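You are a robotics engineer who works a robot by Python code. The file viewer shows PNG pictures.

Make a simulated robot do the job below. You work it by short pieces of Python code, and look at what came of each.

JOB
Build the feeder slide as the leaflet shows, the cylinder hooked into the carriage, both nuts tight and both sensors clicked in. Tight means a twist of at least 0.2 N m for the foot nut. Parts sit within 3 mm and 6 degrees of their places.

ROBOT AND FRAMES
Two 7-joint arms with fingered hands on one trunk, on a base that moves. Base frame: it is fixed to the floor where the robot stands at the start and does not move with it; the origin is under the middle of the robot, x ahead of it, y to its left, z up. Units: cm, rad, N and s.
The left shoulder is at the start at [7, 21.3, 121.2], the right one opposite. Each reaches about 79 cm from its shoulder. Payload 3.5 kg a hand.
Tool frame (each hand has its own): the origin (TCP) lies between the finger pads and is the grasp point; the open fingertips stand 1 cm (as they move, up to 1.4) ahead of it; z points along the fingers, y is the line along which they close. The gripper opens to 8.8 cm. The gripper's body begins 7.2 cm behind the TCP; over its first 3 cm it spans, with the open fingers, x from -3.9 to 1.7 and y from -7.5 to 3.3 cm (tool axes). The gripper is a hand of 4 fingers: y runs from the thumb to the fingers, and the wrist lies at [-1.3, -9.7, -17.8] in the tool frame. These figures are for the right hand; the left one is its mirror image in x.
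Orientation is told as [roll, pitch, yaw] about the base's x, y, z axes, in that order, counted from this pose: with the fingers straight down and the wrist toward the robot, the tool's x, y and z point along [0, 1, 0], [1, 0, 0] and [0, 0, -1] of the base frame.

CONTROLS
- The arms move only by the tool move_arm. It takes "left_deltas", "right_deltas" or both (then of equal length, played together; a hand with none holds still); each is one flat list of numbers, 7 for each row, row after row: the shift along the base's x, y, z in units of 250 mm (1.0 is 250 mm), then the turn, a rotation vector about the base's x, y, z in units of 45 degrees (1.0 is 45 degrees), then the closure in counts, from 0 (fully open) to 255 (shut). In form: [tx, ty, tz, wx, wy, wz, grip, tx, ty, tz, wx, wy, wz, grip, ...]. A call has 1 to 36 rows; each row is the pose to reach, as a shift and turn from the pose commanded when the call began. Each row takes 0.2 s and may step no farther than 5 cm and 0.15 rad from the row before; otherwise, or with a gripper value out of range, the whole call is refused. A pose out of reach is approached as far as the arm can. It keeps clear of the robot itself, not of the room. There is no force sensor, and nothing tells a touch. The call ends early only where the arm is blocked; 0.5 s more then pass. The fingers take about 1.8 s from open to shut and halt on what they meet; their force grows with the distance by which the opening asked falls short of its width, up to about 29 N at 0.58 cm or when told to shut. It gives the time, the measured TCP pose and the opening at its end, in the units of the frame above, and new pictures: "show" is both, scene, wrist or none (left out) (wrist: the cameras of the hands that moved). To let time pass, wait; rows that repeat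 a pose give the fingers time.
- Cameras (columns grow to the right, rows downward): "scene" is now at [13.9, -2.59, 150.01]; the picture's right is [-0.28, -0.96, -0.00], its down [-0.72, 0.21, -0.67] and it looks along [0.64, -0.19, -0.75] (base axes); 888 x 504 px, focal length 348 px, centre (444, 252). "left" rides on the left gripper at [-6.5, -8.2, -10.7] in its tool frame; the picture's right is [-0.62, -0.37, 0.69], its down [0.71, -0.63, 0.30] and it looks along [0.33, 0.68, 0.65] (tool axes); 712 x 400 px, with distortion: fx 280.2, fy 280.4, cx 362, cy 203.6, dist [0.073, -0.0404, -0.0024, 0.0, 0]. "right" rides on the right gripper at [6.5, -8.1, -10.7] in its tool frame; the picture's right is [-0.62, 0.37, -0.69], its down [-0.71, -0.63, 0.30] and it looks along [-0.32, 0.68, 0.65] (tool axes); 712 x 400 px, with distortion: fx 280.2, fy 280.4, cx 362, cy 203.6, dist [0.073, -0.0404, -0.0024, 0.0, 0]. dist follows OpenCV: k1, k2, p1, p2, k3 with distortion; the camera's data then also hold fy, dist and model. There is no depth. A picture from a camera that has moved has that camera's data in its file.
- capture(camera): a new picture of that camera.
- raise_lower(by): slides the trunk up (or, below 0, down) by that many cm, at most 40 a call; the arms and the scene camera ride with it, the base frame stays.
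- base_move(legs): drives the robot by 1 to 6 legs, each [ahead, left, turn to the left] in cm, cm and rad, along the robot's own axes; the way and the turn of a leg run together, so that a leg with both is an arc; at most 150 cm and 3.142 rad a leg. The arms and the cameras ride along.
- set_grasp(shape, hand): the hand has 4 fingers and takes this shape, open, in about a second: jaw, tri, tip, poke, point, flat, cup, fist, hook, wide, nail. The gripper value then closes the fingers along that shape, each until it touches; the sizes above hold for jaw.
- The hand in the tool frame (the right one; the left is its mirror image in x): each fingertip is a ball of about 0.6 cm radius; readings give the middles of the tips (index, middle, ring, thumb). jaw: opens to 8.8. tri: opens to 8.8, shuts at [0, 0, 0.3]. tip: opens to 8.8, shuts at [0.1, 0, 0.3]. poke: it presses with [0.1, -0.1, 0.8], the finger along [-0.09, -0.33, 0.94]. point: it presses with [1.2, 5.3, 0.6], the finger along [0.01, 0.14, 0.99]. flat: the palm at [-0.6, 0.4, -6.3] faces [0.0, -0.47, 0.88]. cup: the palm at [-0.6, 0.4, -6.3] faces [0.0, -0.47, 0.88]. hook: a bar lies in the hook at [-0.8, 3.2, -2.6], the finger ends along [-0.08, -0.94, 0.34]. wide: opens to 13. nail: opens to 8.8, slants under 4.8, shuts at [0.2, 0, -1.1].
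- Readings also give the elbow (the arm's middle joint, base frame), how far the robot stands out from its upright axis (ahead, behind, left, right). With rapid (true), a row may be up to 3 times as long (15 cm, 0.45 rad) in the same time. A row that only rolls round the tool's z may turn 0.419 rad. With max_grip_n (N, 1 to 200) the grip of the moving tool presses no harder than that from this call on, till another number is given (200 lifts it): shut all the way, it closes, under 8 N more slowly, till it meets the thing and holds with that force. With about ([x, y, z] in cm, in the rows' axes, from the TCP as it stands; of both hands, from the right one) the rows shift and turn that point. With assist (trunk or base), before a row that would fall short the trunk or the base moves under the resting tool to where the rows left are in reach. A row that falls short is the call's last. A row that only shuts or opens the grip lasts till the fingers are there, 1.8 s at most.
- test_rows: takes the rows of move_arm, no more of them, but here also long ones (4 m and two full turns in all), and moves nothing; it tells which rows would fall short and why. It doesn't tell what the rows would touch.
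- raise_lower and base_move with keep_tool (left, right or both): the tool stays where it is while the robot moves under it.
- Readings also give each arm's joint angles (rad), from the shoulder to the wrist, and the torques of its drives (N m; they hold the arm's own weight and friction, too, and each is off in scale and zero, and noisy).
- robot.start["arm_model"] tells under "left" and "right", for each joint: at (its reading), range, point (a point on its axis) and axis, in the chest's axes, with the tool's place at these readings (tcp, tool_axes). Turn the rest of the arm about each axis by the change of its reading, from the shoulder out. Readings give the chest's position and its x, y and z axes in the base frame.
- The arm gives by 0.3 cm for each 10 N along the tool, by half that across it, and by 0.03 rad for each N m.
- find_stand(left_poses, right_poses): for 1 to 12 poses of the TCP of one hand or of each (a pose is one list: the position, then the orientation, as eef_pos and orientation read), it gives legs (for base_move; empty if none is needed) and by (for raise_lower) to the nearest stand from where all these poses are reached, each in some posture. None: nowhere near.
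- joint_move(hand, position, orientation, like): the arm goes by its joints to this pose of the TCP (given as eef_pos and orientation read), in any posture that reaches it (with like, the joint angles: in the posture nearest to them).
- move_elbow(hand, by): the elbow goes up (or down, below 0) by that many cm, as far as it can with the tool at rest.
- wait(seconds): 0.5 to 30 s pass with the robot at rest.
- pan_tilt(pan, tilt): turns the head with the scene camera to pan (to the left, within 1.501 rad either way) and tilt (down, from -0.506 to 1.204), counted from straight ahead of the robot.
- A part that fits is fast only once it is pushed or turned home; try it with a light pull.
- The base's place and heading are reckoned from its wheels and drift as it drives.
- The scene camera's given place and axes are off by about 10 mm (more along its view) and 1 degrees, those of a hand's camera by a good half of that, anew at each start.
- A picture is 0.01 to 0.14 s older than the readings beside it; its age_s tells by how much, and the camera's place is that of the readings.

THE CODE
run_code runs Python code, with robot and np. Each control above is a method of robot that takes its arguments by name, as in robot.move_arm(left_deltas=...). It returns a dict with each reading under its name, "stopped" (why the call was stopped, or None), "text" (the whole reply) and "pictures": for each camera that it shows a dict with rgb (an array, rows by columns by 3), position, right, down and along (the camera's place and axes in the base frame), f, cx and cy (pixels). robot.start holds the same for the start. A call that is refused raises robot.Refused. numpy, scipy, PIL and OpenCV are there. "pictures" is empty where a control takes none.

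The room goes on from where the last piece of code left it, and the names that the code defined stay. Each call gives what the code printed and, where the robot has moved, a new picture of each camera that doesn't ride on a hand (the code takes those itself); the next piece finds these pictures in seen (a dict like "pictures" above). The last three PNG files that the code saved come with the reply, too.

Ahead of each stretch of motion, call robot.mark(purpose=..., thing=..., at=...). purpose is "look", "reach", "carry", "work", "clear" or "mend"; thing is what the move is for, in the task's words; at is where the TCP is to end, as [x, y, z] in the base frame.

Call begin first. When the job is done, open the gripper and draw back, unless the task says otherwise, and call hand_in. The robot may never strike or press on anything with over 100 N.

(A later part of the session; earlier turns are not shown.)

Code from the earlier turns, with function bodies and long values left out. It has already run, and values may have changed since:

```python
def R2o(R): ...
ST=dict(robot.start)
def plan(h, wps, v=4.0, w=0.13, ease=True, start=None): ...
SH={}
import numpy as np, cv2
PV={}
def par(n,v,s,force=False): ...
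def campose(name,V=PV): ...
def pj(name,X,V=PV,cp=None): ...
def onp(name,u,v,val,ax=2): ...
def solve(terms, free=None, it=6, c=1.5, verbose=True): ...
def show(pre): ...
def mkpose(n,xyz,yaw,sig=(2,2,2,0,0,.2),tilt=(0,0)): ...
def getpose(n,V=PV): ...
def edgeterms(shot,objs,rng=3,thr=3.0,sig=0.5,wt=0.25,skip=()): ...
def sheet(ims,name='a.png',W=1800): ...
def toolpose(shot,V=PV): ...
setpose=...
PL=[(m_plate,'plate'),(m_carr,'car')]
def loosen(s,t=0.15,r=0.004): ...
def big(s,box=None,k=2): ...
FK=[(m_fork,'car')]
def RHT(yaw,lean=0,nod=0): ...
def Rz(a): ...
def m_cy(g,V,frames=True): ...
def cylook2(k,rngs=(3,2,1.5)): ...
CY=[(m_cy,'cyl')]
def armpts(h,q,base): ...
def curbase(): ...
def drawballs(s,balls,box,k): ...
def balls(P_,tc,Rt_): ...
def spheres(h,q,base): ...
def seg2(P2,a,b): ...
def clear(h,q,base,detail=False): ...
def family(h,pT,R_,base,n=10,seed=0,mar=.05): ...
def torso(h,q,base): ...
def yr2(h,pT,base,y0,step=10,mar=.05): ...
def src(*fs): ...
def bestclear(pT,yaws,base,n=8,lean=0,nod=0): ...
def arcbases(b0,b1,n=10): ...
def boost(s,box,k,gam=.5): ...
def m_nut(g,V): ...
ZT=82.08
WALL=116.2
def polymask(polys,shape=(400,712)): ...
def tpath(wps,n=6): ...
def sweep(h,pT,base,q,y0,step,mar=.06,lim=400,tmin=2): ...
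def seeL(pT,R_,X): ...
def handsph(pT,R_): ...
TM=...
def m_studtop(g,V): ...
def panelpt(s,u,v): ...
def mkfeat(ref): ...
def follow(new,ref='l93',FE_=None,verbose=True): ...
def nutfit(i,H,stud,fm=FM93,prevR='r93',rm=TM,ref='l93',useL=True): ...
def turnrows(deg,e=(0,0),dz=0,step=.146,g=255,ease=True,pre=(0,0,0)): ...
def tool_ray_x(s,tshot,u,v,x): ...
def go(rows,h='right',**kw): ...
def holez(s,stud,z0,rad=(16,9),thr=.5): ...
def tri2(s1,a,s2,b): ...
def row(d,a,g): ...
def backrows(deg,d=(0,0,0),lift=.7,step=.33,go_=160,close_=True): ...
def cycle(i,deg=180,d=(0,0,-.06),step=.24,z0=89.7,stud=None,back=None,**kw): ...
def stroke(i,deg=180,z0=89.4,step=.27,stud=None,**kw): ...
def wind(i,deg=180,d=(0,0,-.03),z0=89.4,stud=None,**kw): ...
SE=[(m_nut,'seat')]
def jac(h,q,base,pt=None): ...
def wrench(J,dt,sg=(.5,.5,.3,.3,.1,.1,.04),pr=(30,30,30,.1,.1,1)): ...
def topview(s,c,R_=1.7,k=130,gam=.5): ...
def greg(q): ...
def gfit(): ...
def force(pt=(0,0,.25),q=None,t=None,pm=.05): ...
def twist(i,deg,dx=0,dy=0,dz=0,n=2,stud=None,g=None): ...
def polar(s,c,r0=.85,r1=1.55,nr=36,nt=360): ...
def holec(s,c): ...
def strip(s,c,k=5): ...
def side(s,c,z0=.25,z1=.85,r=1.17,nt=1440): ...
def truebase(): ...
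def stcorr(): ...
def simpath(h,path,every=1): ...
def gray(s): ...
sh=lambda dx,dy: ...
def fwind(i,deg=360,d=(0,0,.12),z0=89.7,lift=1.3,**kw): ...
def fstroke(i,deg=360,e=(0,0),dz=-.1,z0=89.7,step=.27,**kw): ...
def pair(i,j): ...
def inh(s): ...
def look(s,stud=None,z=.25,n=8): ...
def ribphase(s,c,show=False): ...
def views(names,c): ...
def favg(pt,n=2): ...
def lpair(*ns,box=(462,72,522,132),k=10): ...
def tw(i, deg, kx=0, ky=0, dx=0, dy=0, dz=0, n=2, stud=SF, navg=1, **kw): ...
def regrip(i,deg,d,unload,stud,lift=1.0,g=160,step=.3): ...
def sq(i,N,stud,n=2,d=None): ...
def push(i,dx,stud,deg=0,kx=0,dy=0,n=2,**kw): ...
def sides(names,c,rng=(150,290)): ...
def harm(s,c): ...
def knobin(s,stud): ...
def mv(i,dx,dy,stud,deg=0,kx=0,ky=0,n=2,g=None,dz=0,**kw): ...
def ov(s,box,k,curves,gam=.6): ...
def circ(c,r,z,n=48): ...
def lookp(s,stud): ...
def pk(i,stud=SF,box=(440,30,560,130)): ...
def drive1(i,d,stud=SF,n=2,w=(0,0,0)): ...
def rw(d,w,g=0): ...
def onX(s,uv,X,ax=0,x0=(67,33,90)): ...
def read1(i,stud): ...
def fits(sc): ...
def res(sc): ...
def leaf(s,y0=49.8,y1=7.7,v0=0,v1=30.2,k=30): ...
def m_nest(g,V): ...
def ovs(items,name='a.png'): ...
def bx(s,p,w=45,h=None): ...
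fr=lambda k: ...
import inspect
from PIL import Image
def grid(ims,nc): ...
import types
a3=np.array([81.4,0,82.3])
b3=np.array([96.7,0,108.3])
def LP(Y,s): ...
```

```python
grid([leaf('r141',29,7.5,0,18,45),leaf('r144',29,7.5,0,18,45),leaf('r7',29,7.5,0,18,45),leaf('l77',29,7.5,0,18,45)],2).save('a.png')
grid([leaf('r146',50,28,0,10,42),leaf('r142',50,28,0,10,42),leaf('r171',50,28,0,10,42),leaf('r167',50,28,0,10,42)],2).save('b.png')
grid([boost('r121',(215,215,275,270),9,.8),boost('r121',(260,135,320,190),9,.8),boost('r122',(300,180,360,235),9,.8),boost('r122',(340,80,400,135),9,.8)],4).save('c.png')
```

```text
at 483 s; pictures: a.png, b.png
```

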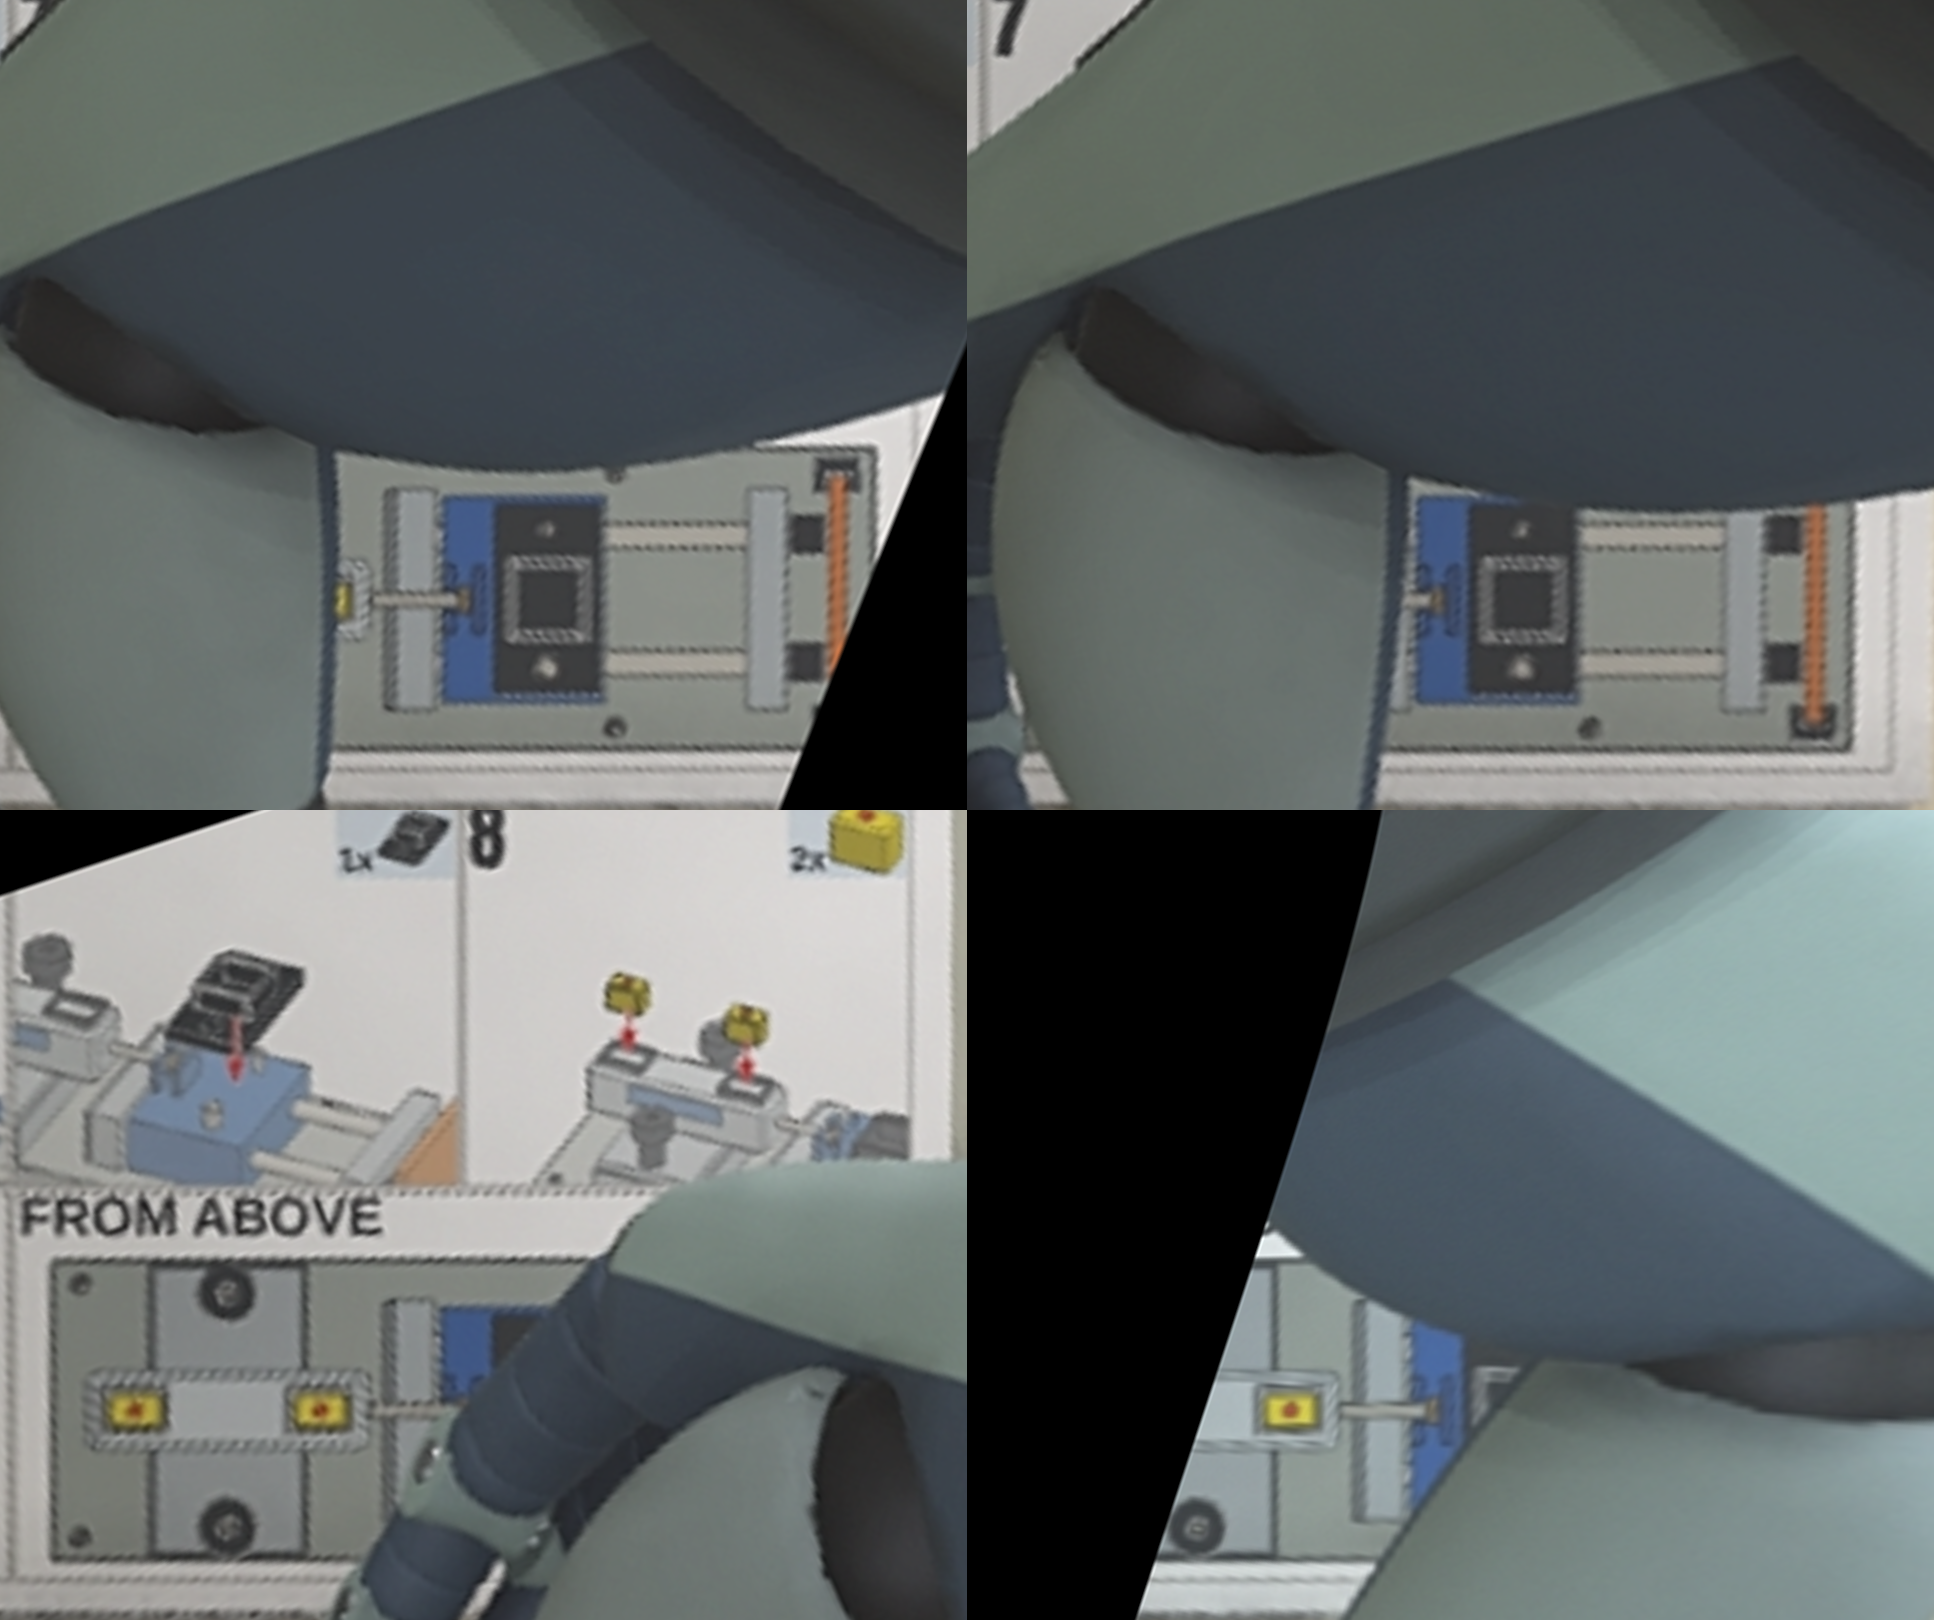

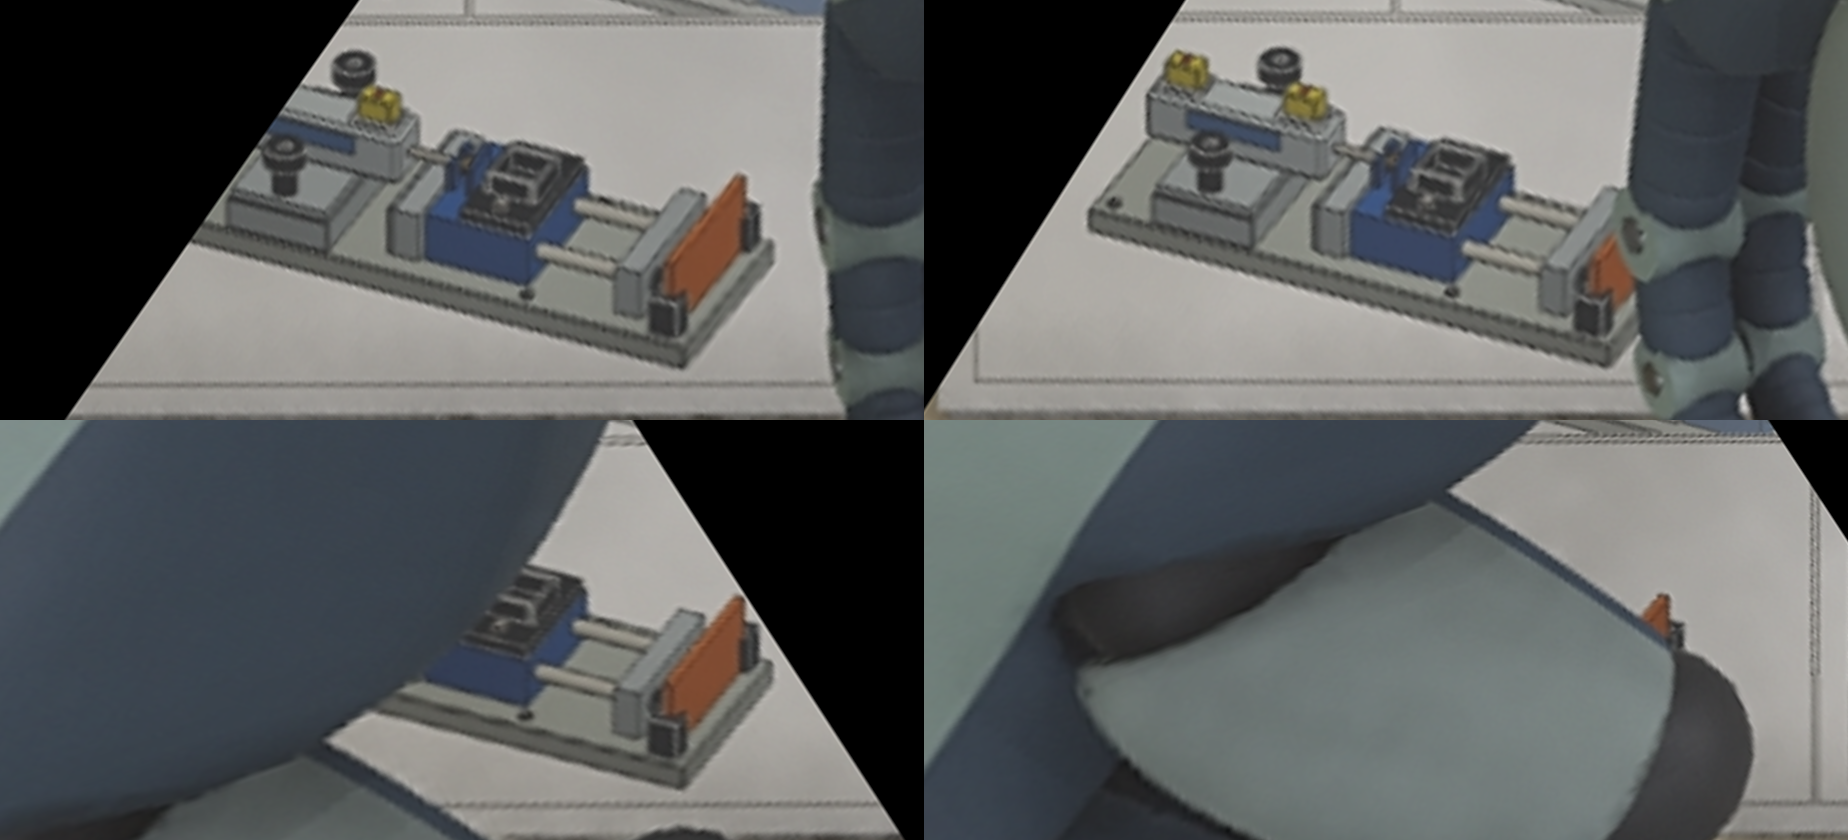

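```python
grid([boost('r121',(220,218,270,268),9,.8),boost('r121',(265,138,315,188),9,.8),boost('r122',(310,182,360,232),9,.8),boost('r122',(345,85,395,135),9,.8)],4).save('c.png')
ovs([('r180',PL+CY+FK,(60,0,460,400),2),('l181',PL+CY+FK,(150,0,550,400),2)])
```

```text
at 483 s; pictures: c.png, a.png
```

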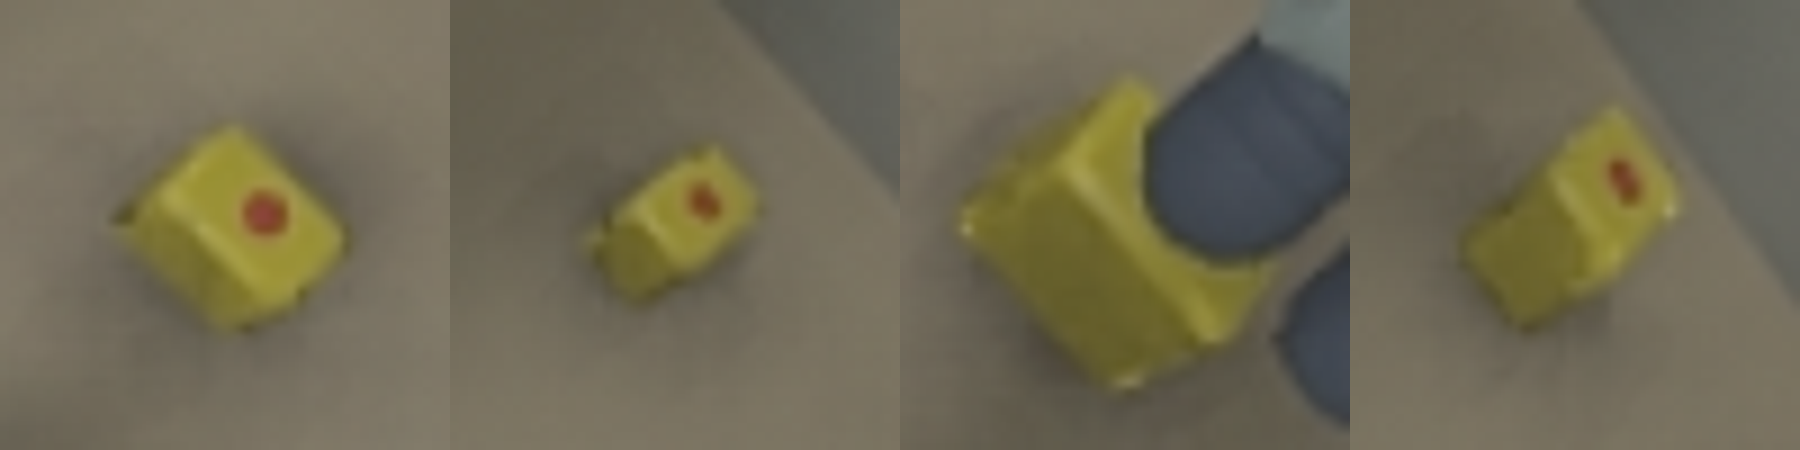

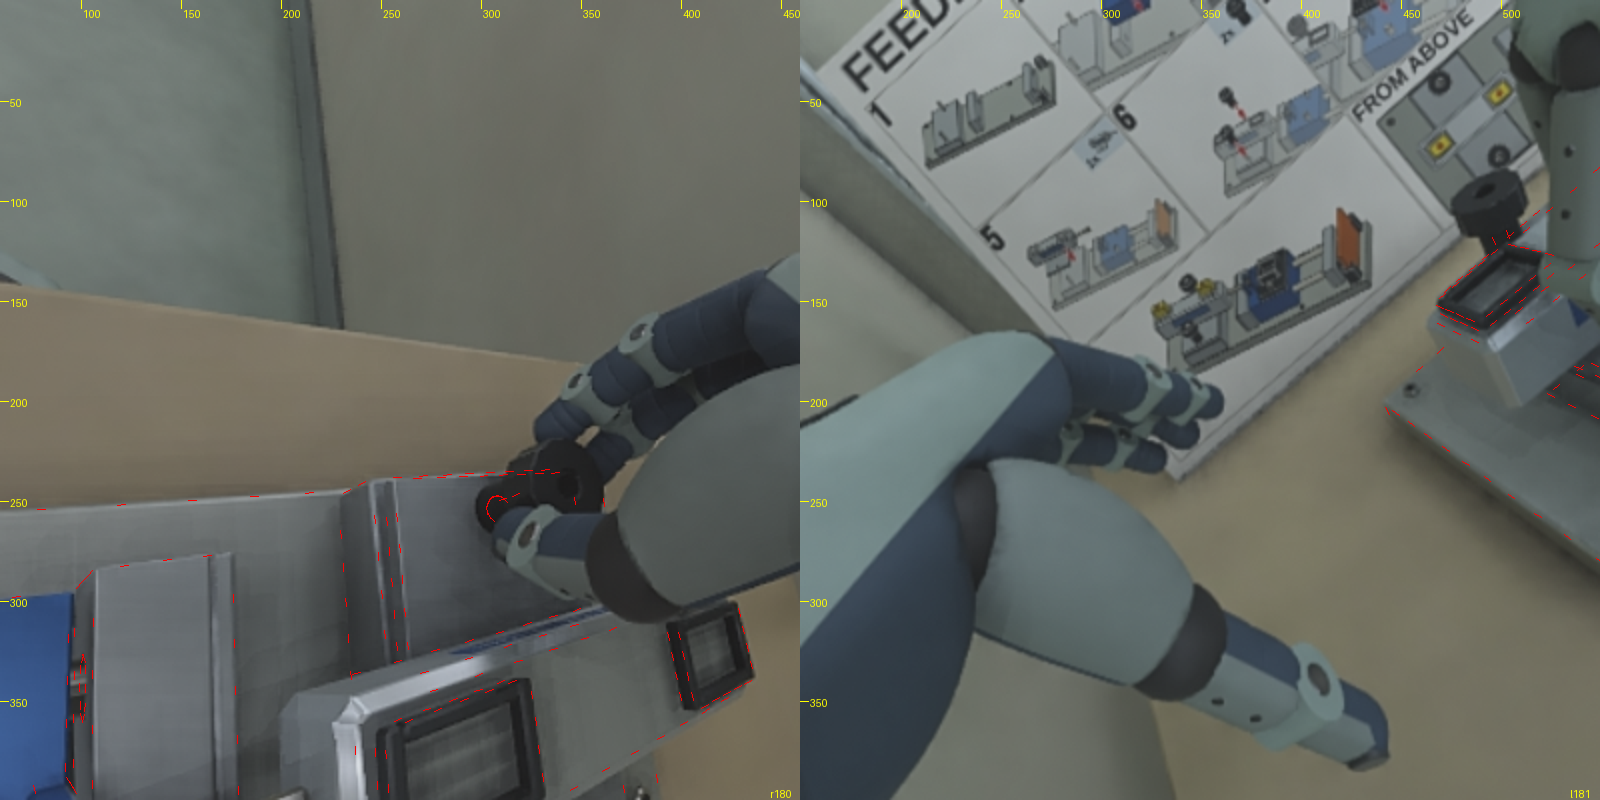

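```python
print(ST['right_fingertips'],ST['right_gripper_width'],WALL)
for k in ('r157','r150','r140','r130','r126','r122','r88','r87','r81','r80','r79','r71','r70','r69','r68'):
    print(k,np.round(SH[k].get('tips'),2).tolist())
tb=truebase(); NP=np.array([109.44,8.95,83.9]); CP=np.array([68.0,18.46,88.7])
for lean in (0,-10,-15,-20,-25,-30):
    for nod in (0,-5,5):
        b=bestclear(NP,[129],tb,n=8,lean=lean,nod=nod); 
        f2=family('right',CP,RHT(180,lean,nod),tb,n=8)
        print(lean,nod,b,len(f2),[round(torso('right',q,tb),1) for q in f2[:3]],f2[0].round(2) if f2 else None)
```

```text
[[0.65, 2.2, 0.42], [-0.7, 2.19, 0.43], [-2.13, -0.57, -4.62], [-0.19, -2.32, 0.13]] 3.18 116.2
r157 [[0.67, 2.18, 0.35], [-0.62, 1.53, 0.1], [-2.01, -0.55, -4.74], [0.05, -2.32, 0.24]]
r150 [[0.9, 1.09, 0.34], [-0.72, 1.5, 0.27], [-2.17, -0.41, -5.47], [0.15, -1.51, 0.18]]
r140 [[0.7, 1.23, 0.26], [-0.9, 1.49, 0.44], [-2.12, -0.4, -5.38], [0.24, -1.58, 0.19]]
r130 [[0.64, 1.42, 0.34], [-0.77, 1.41, 0.26], [-2.09, -0.29, -5.55], [-0.03, -1.51, 0.18]]
r126 [[0.83, 1.42, 0.33], [-0.85, 1.54, 0.25], [-2.09, -0.29, -5.55], [0.02, -1.48, 0.21]]
r122 [[0.81, 2.54, 0.28], [-0.69, 2.48, 0.28], [-2.1, -0.62, -4.64], [0.0, -2.58, 0.29]]
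r88 [[0.68, 2.79, 0.26], [-0.71, 2.82, 0.37], [-2.16, -0.64, -4.72], [-0.02, -2.79, 0.27]]
r87 [[0.7, 4.85, 0.19], [-0.72, 5.0, 0.4], [-2.16, -0.64, -4.72], [-0.02, -4.99, 0.13]]
r81 [[0.45, 1.7, 0.28], [-0.9, 1.72, 0.35], [-2.33, 1.72, -0.03], [-0.16, -2.0, 0.24]]
r80 [[0.64, 1.77, 0.29], [-0.93, 1.82, 0.28], [-2.33, 1.72, -0.03], [0.16, -2.13, 0.29]]
r79 [[0.64, 1.77, 0.29], [-0.93, 1.82, 0.28], [-2.33, 1.72, -0.03], [0.16, -2.13, 0.29]]
r71 [[0.38, 0.36, 0.4], [-0.86, 0.48, 0.39], [-2.3, 0.28, -0.04], [-0.11, -0.93, 0.34]]
r70 [[0.43, 0.51, 0.39], [-0.86, 0.48, 0.39], [-2.3, 0.28, -0.04], [-0.05, -0.93, 0.24]]
r69 [[0.43, 0.51, 0.39], [-0.86, 0.48, 0.39], [-2.3, 0.28, -0.04], [-0.05, -0.93, 0.24]]
r68 [[0.35, 0.38, 0.4], [-0.92, 0.43, 0.23], [-2.3, 0.28, -0.04], [-0.05, -0.93, 0.24]]
0 0 (np.float64(-4.0), 129, array([ 1.54,  1.19,  0.32,  0.92, -0.35, -1.09, -2.06]), array([ 7., -4.])) 6 [np.float64(7.6), np.float64(7.6), np.float64(7.6)] [ 1.83  0.78  0.58  2.32  0.37 -0.13 -2.42]
0 -5 (np.float64(-5.0), 129, array([ 1.31,  1.22,  0.64,  0.8 , -0.27, -1.22, -2.13]), array([ 7.2, -5. ])) 6 [np.float64(7.8), np.float64(7.8), np.float64(7.8)] [ 1.81  0.82  0.57  2.27  0.34 -0.24 -2.48]
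0 5 (np.float64(-3.0), 129, array([ 1.72,  1.15,  0.13,  1.03, -0.24, -0.97, -2.12]), array([ 6.8, -3. ])) 7 [np.float64(7.5), np.float64(7.5), np.float64(7.5)] [ 1.85  0.72  0.59  2.36  0.41 -0.03 -2.35]
-10 0 (np.float64(-1.6), 129, array([ 1.74,  1.27,  0.16,  1.11, -0.33, -0.9 , -2.24]), array([ 6.8, -1.6])) 6 [np.float64(7.0), np.float64(7.0), np.float64(7.0)] [ 1.86  0.86  0.46  2.39  0.24  0.   -2.62]
-10 -5 (np.float64(-2.7), 129, array([ 1.48,  1.32,  0.52,  1.  , -0.27, -1.03, -2.3 ]), array([ 7. , -2.7])) 6 [np.float64(7.2), np.float64(7.2), np.float64(7.2)] [ 1.84  0.91  0.47  2.34  0.23 -0.12 -2.68]
-10 5 (np.float64(-0.5), 129, array([ 1.92,  1.25,  0.02,  1.22, -0.19, -0.78, -2.32]), array([ 6.7, -0.5])) 7 [np.float64(6.9), np.float64(6.9), np.float64(6.9)] [ 1.88  0.79  0.46  2.44  0.24  0.13 -2.55]
-15 0 (np.float64(-0.4), 129, array([ 1.83,  1.32,  0.11,  1.18, -0.32, -0.82, -2.33]), array([ 6.8, -0.4])) 6 [np.float64(6.7), np.float64(6.7), np.float64(6.7)] [ 1.86  0.91  0.41  2.42  0.18  0.06 -2.74]
-15 -5 (np.float64(-1.5), 129, array([ 1.54,  1.34,  0.39,  1.05, -0.44, -0.95, -2.26]), array([ 7. , -1.5])) 6 [np.float64(6.9), np.float64(6.9), np.float64(6.9)] [ 1.82  0.98  0.45  2.37  0.21 -0.08 -2.79]
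-15 5 (np.float64(0.7), 129, array([ 1.96,  1.21, -0.16,  1.26, -0.44, -0.67, -2.23]), array([6.6, 0.7])) 2 [np.float64(6.7), np.float64(6.6)] [ 1.83 -0.22 -0.48  2.46 -1.18  0.21 -2.64]
-20 0 (np.float64(0.8), 129, array([ 1.91,  1.37,  0.07,  1.24, -0.31, -0.75, -2.44]), array([6.7, 0.8])) 6 [np.float64(6.5), np.float64(6.5), np.float64(6.5)] [ 1.82  1.01  0.41  2.44  0.16  0.1  -2.88]
-20 -5 (np.float64(-0.4), 129, array([ 1.57,  1.38,  0.37,  1.11, -0.45, -0.88, -2.35]), array([ 6.9, -0.4])) 6 [np.float64(6.7), np.float64(6.6), np.float64(6.7)] [ 1.79  1.06  0.45  2.39  0.18 -0.05 -2.92]
-20 5 (np.float64(2.0), 129, array([ 2.14,  1.38, -0.08,  1.35, -0.13, -0.63, -2.54]), array([6.6, 2. ])) 0 [] None
-25 0 (np.float64(1.9), 129, array([ 1.92,  1.37, -0.04,  1.27, -0.48, -0.67, -2.42]), array([6.7, 1.9])) 0 [] None
-25 -5 (np.float64(0.7), 129, array([ 1.56,  1.42,  0.39,  1.16, -0.47, -0.82, -2.43]), array([6.8, 0.7])) 6 [np.float64(6.4), np.float64(6.4), np.float64(6.4)] [ 1.82  0.25 -0.33  2.39 -0.97  0.   -2.95]
-25 5 (np.float64(3.2), 129, array([ 2.32,  1.45, -0.2 ,  1.4 , -0.11, -0.57, -2.64]), array([6.6, 3.2])) 0 [] None
-30 0 (np.float64(3.0), 129, array([ 1.97,  1.42, -0.05,  1.31, -0.48, -0.62, -2.52]), array([6.6, 3. ])) 0 [] None
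-30 -5 (np.float64(1.7), 129, array([ 1.48,  1.46,  0.48,  1.2 , -0.5 , -0.77, -2.51]), array([6.8, 1.7])) 0 [] None
-30 5 (np.float64(3.9), 129, array([ 2.09,  1.33, -0.28,  1.4 , -0.55, -0.46, -2.46]), array([6.5, 3.9])) 0 [] None
at 483 s; pictures: none, as the robot has not moved
```

```python
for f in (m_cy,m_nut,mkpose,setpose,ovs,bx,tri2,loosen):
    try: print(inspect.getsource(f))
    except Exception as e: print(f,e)
print(SE)
show('Y.');show('C.')
print([k for k in PV if not k[0] in 'rls' and not k[0]=='n'])
grid([big(s,(150,60,450,330),2) for s in ('r121','r122','r123','r124')],2).save('a.png')
```

```text
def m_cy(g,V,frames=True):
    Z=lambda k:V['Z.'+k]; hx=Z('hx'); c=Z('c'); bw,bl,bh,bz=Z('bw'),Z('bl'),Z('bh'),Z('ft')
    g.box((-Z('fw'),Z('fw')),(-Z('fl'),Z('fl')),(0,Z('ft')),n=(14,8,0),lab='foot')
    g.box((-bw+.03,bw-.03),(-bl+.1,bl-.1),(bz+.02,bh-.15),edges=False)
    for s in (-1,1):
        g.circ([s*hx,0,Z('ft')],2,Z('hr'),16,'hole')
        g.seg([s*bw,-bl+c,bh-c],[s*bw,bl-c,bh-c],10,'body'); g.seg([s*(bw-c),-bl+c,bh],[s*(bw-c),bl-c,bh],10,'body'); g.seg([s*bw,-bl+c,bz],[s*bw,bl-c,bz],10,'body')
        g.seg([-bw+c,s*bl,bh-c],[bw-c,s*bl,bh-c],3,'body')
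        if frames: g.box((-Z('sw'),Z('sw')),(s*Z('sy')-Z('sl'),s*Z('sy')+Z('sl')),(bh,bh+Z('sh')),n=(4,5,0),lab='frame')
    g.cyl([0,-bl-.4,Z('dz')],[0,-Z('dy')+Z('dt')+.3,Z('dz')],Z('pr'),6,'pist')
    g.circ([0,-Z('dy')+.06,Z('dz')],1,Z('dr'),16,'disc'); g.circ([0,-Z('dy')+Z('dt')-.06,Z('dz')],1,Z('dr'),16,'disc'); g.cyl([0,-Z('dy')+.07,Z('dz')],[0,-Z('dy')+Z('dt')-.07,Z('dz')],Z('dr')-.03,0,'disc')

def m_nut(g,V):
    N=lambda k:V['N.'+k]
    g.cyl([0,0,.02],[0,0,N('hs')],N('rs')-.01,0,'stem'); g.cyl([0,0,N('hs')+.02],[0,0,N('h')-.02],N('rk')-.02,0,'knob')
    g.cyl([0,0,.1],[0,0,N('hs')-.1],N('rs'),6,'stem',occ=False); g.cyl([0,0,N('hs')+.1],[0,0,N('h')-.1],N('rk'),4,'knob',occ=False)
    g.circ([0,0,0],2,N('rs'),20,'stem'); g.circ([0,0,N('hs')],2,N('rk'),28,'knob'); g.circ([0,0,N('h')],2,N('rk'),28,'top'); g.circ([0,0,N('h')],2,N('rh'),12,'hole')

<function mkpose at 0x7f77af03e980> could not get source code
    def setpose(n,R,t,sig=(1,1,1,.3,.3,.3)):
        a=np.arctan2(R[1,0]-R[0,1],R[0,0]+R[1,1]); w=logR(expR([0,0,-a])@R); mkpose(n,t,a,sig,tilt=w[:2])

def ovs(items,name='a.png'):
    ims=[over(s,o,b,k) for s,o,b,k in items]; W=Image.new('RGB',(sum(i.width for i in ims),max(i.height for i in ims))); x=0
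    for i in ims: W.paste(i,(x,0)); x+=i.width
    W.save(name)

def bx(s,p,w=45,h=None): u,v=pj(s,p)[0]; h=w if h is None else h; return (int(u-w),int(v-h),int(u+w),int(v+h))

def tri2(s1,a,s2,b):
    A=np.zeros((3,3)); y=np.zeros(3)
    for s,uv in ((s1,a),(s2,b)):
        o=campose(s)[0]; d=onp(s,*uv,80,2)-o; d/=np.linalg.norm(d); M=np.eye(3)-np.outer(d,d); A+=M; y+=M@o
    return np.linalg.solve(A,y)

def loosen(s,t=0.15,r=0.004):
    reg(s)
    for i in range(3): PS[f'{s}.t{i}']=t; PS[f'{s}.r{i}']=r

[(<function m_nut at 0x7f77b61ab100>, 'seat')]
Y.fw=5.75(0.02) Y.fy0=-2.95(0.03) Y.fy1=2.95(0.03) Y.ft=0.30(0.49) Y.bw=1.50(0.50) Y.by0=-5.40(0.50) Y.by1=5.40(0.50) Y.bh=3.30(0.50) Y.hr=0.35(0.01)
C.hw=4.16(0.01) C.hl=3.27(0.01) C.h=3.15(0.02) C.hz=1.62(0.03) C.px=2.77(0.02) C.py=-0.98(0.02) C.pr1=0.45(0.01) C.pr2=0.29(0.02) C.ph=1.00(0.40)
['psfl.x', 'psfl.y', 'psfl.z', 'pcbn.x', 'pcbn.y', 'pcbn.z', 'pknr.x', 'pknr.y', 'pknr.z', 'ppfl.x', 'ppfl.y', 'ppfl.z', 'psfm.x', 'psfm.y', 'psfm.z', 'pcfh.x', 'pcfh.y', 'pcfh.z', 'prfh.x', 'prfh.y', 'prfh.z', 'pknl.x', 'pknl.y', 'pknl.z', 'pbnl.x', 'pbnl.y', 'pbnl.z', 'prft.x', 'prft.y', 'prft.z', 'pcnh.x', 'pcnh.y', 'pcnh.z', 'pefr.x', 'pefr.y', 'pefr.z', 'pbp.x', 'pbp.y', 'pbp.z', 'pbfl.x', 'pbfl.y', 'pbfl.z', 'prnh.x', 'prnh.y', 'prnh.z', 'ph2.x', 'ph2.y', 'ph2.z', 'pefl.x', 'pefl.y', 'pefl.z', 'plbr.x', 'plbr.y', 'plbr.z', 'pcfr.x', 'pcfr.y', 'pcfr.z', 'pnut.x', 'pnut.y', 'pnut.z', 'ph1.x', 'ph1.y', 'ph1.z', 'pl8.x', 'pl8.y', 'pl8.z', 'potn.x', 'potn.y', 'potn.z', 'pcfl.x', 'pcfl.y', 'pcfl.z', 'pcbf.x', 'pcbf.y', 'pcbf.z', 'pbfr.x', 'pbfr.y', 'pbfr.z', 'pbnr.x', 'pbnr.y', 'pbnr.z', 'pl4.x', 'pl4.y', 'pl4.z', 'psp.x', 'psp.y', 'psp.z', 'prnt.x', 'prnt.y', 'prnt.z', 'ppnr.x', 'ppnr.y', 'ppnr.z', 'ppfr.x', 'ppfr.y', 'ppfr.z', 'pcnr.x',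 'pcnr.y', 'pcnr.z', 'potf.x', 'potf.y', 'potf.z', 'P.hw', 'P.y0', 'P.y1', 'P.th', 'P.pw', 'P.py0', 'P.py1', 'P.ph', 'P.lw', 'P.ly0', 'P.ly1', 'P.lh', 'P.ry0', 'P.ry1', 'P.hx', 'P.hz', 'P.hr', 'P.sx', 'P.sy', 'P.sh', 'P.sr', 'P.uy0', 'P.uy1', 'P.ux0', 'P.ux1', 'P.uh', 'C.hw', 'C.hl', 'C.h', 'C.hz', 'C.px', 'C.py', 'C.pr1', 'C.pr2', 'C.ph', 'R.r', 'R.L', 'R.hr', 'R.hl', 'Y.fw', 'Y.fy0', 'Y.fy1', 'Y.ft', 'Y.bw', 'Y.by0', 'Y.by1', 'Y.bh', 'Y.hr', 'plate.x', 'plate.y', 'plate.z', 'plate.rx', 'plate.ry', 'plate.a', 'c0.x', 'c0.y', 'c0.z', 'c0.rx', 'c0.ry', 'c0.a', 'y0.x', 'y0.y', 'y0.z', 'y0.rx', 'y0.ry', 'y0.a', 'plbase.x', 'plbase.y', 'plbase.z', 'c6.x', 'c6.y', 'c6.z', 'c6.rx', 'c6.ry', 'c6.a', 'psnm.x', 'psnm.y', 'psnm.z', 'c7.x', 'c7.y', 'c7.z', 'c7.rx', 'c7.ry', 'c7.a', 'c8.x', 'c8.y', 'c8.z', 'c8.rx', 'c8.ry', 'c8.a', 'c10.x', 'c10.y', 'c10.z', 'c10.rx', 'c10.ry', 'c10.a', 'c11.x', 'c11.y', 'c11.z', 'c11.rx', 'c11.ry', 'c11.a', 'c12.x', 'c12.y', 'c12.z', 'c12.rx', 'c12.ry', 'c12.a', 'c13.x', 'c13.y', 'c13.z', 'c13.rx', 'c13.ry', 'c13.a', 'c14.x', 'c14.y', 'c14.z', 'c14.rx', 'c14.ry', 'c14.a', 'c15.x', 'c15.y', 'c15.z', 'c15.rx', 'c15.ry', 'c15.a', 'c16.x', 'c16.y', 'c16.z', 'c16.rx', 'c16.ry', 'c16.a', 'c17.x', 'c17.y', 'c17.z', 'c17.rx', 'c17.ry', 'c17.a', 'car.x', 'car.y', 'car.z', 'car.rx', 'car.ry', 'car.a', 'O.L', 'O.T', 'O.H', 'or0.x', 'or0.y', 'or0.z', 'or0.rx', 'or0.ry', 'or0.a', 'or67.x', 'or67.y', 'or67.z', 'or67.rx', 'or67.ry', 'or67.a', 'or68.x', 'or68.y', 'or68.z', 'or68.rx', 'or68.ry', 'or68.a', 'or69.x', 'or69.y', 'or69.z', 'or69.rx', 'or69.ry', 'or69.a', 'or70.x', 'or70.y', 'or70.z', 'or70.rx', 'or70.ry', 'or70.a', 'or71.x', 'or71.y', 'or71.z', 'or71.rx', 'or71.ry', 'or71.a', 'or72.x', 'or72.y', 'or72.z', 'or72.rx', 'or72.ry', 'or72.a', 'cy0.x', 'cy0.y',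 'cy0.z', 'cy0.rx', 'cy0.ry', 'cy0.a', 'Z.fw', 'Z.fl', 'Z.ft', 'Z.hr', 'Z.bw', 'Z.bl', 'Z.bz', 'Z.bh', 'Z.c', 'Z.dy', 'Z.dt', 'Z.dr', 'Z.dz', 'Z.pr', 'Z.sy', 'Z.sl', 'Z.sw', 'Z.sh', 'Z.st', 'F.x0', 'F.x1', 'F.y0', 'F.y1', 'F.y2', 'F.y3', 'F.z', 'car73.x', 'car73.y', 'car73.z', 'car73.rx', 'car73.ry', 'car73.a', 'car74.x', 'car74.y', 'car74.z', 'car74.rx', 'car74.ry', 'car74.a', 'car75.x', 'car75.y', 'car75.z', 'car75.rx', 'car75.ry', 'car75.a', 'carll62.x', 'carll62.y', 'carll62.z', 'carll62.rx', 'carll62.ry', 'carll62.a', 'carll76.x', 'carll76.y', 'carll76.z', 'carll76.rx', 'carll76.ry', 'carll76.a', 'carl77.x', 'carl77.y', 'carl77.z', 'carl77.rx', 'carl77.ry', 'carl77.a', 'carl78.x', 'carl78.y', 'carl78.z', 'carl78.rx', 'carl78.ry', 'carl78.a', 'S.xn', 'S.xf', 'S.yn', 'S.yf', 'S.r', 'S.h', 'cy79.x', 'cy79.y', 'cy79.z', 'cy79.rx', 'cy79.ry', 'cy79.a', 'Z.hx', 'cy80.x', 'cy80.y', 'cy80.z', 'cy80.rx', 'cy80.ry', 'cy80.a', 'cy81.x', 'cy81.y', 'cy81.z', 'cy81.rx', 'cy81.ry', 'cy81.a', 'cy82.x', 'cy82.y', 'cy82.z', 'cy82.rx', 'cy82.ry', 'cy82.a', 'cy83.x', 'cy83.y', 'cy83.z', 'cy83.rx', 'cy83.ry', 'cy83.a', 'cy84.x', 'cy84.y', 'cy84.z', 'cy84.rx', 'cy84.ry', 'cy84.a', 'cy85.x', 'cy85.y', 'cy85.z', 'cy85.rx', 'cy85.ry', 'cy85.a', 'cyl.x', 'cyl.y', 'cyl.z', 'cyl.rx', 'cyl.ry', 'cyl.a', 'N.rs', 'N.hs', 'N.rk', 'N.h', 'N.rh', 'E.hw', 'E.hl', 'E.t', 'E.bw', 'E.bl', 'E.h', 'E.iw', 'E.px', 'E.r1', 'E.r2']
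at 483 s; pictures: a.png
```

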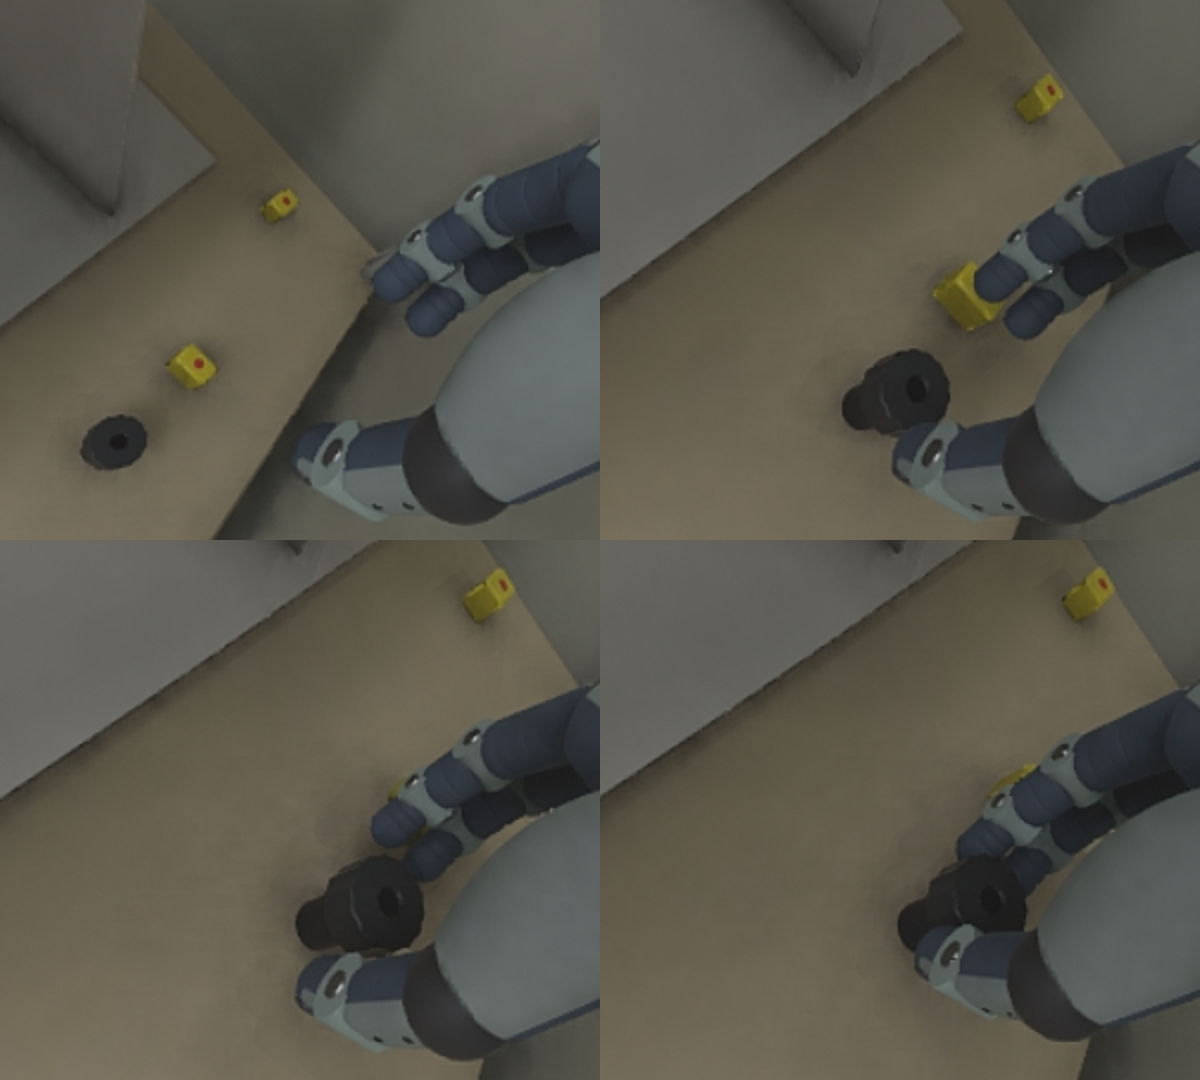

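```python
show('Z.')
for k,v,s_ in (('hw',.68,.15),('hl',1.08,.15),('h',1.9,.4),('dr',.28,.08)): par('Q.'+k,v,s_,True)
def m_sen(g,V):
    Q=lambda k:V['Q.'+k]
    g.box((-Q('hw'),Q('hw')),(-Q('hl'),Q('hl')),(0,Q('h')),n=(4,6,5),lab='sen')
    g.circ([0,0,Q('h')+.02],2,Q('dr'),10,'dot')
d1=tri2('r121',(249.5,242),'r121',(249.5,242)) if False else None
print(onp('r121',249.5,241.9,ZT+1.9,2),onp('r121',293.3,160.7,ZT+1.9,2),onp('r122',375.5,105.1,ZT+1.9,2),tri2('r121',(293.3,160.7),'r122',(375.5,105.1)))
a1=onp('r121',249.5,241.9,ZT+1.9,2); a2=onp('r122',375.5,105.1,ZT+1.9,2)
mkpose('sen1',[a1[0],a1[1],ZT],np.pi/2,(.4,.4,.02,1e-4,1e-4,.3)); mkpose('sen2',[a2[0],a2[1],ZT],0,(.4,.4,.02,1e-4,1e-4,.3))
S1=[(m_sen,'sen1')]; S2=[(m_sen,'sen2')]
ovs([(s,o,bx(s,getpose(o[0][1])[1]+[0,0,1],25),9) for s,o in (('r121',S1),('r122',S1),('r121',S2),('r122',S2))])
```

```text
Z.fw=5.77(0.01) Z.fl=2.97(0.01) Z.ft=0.55(0.02) Z.hr=0.37(0.01) Z.bw=1.58(0.01) Z.bl=5.42(0.02) Z.bz=0.45(0.30) Z.bh=3.82(0.02) Z.c=0.29(0.01) Z.dy=9.79(0.02) Z.dt=0.42(0.01) Z.dr=0.58(0.01) Z.dz=2.16(0.03) Z.pr=0.27(0.01) Z.sy=3.80(0.01) Z.sl=1.43(0.01) Z.sw=1.03(0.01) Z.sh=0.37(0.01) Z.st=0.30(0.00) Z.hx=4.79(0.01)
[108.35  37.15  83.98] [105.46  50.14  83.98] [105.41  49.85  83.98] [105.48369549  50.43564902  83.6495579 ]
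at 483 s; pictures: a.png
```

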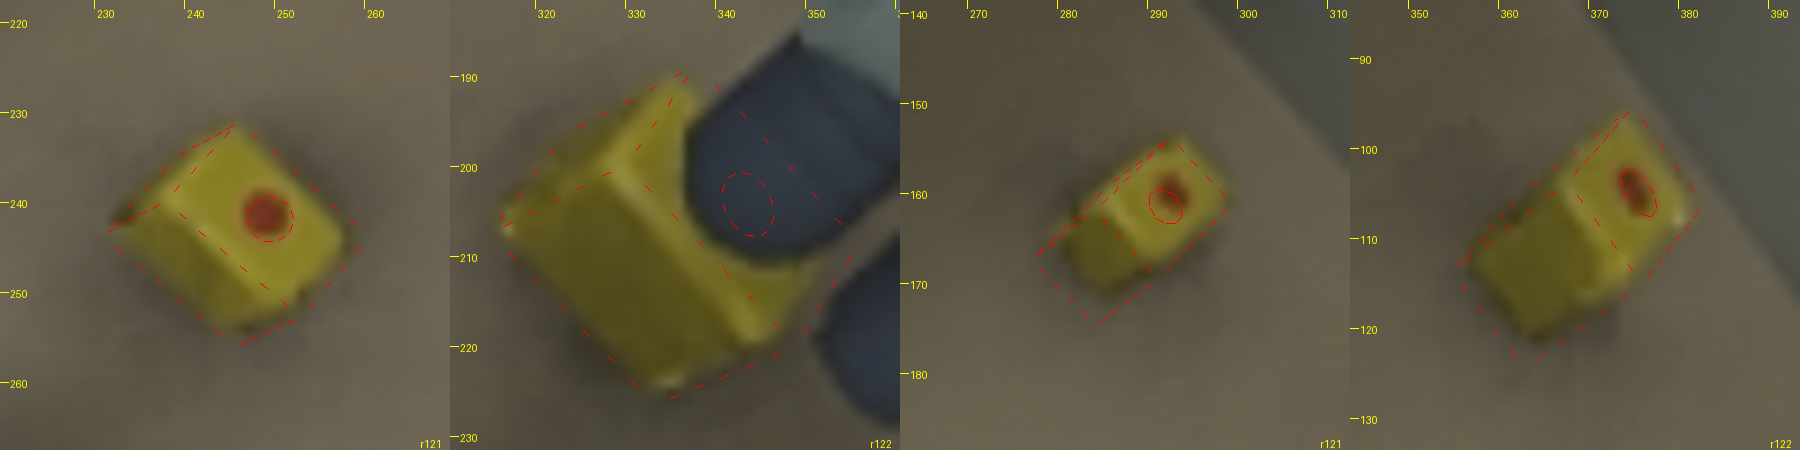

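```python
SH['r122']['mask']=TM+[[(336,195),(352,183),(360,215),(345,213),(337,206)]] if isinstance(TM,list) else TM
for rg in (3,2,1.5):
    T_=edgeterms('r121',S1+S2,rg)+edgeterms('r122',S1+S2,rg)+edgeterms('r123',S2,rg)
    solve(T_,free=lambda k:k.startswith(('Q.','sen1.','sen2.')),it=3,verbose=False)
show('Q.');show('sen1');show('sen2')
ovs([(s,o,bx(s,getpose(o[0][1])[1]+[0,0,1],25),9) for s,o in (('r121',S1),('r122',S1),('r121',S2),('r122',S2))])
```

```text
Q.hw=0.66(0.01) Q.hl=1.05(0.02) Q.h=1.65(0.04) Q.dr=0.27(0.02)
sen1.x=108.28(0.02) sen1.y=37.20(0.03) sen1.z=82.08(0.02) sen1.rx=-0.0000(0.0001) sen1.ry=-0.0000(0.0001) sen1.a=1.4561(0.0304)
sen2.x=105.36(0.02) sen2.y=50.19(0.06) sen2.z=82.08(0.02) sen2.rx=0.0000(0.0001) sen2.ry=-0.0000(0.0001) sen2.a=-0.0580(0.0174)
at 483 s; pictures: a.png
```

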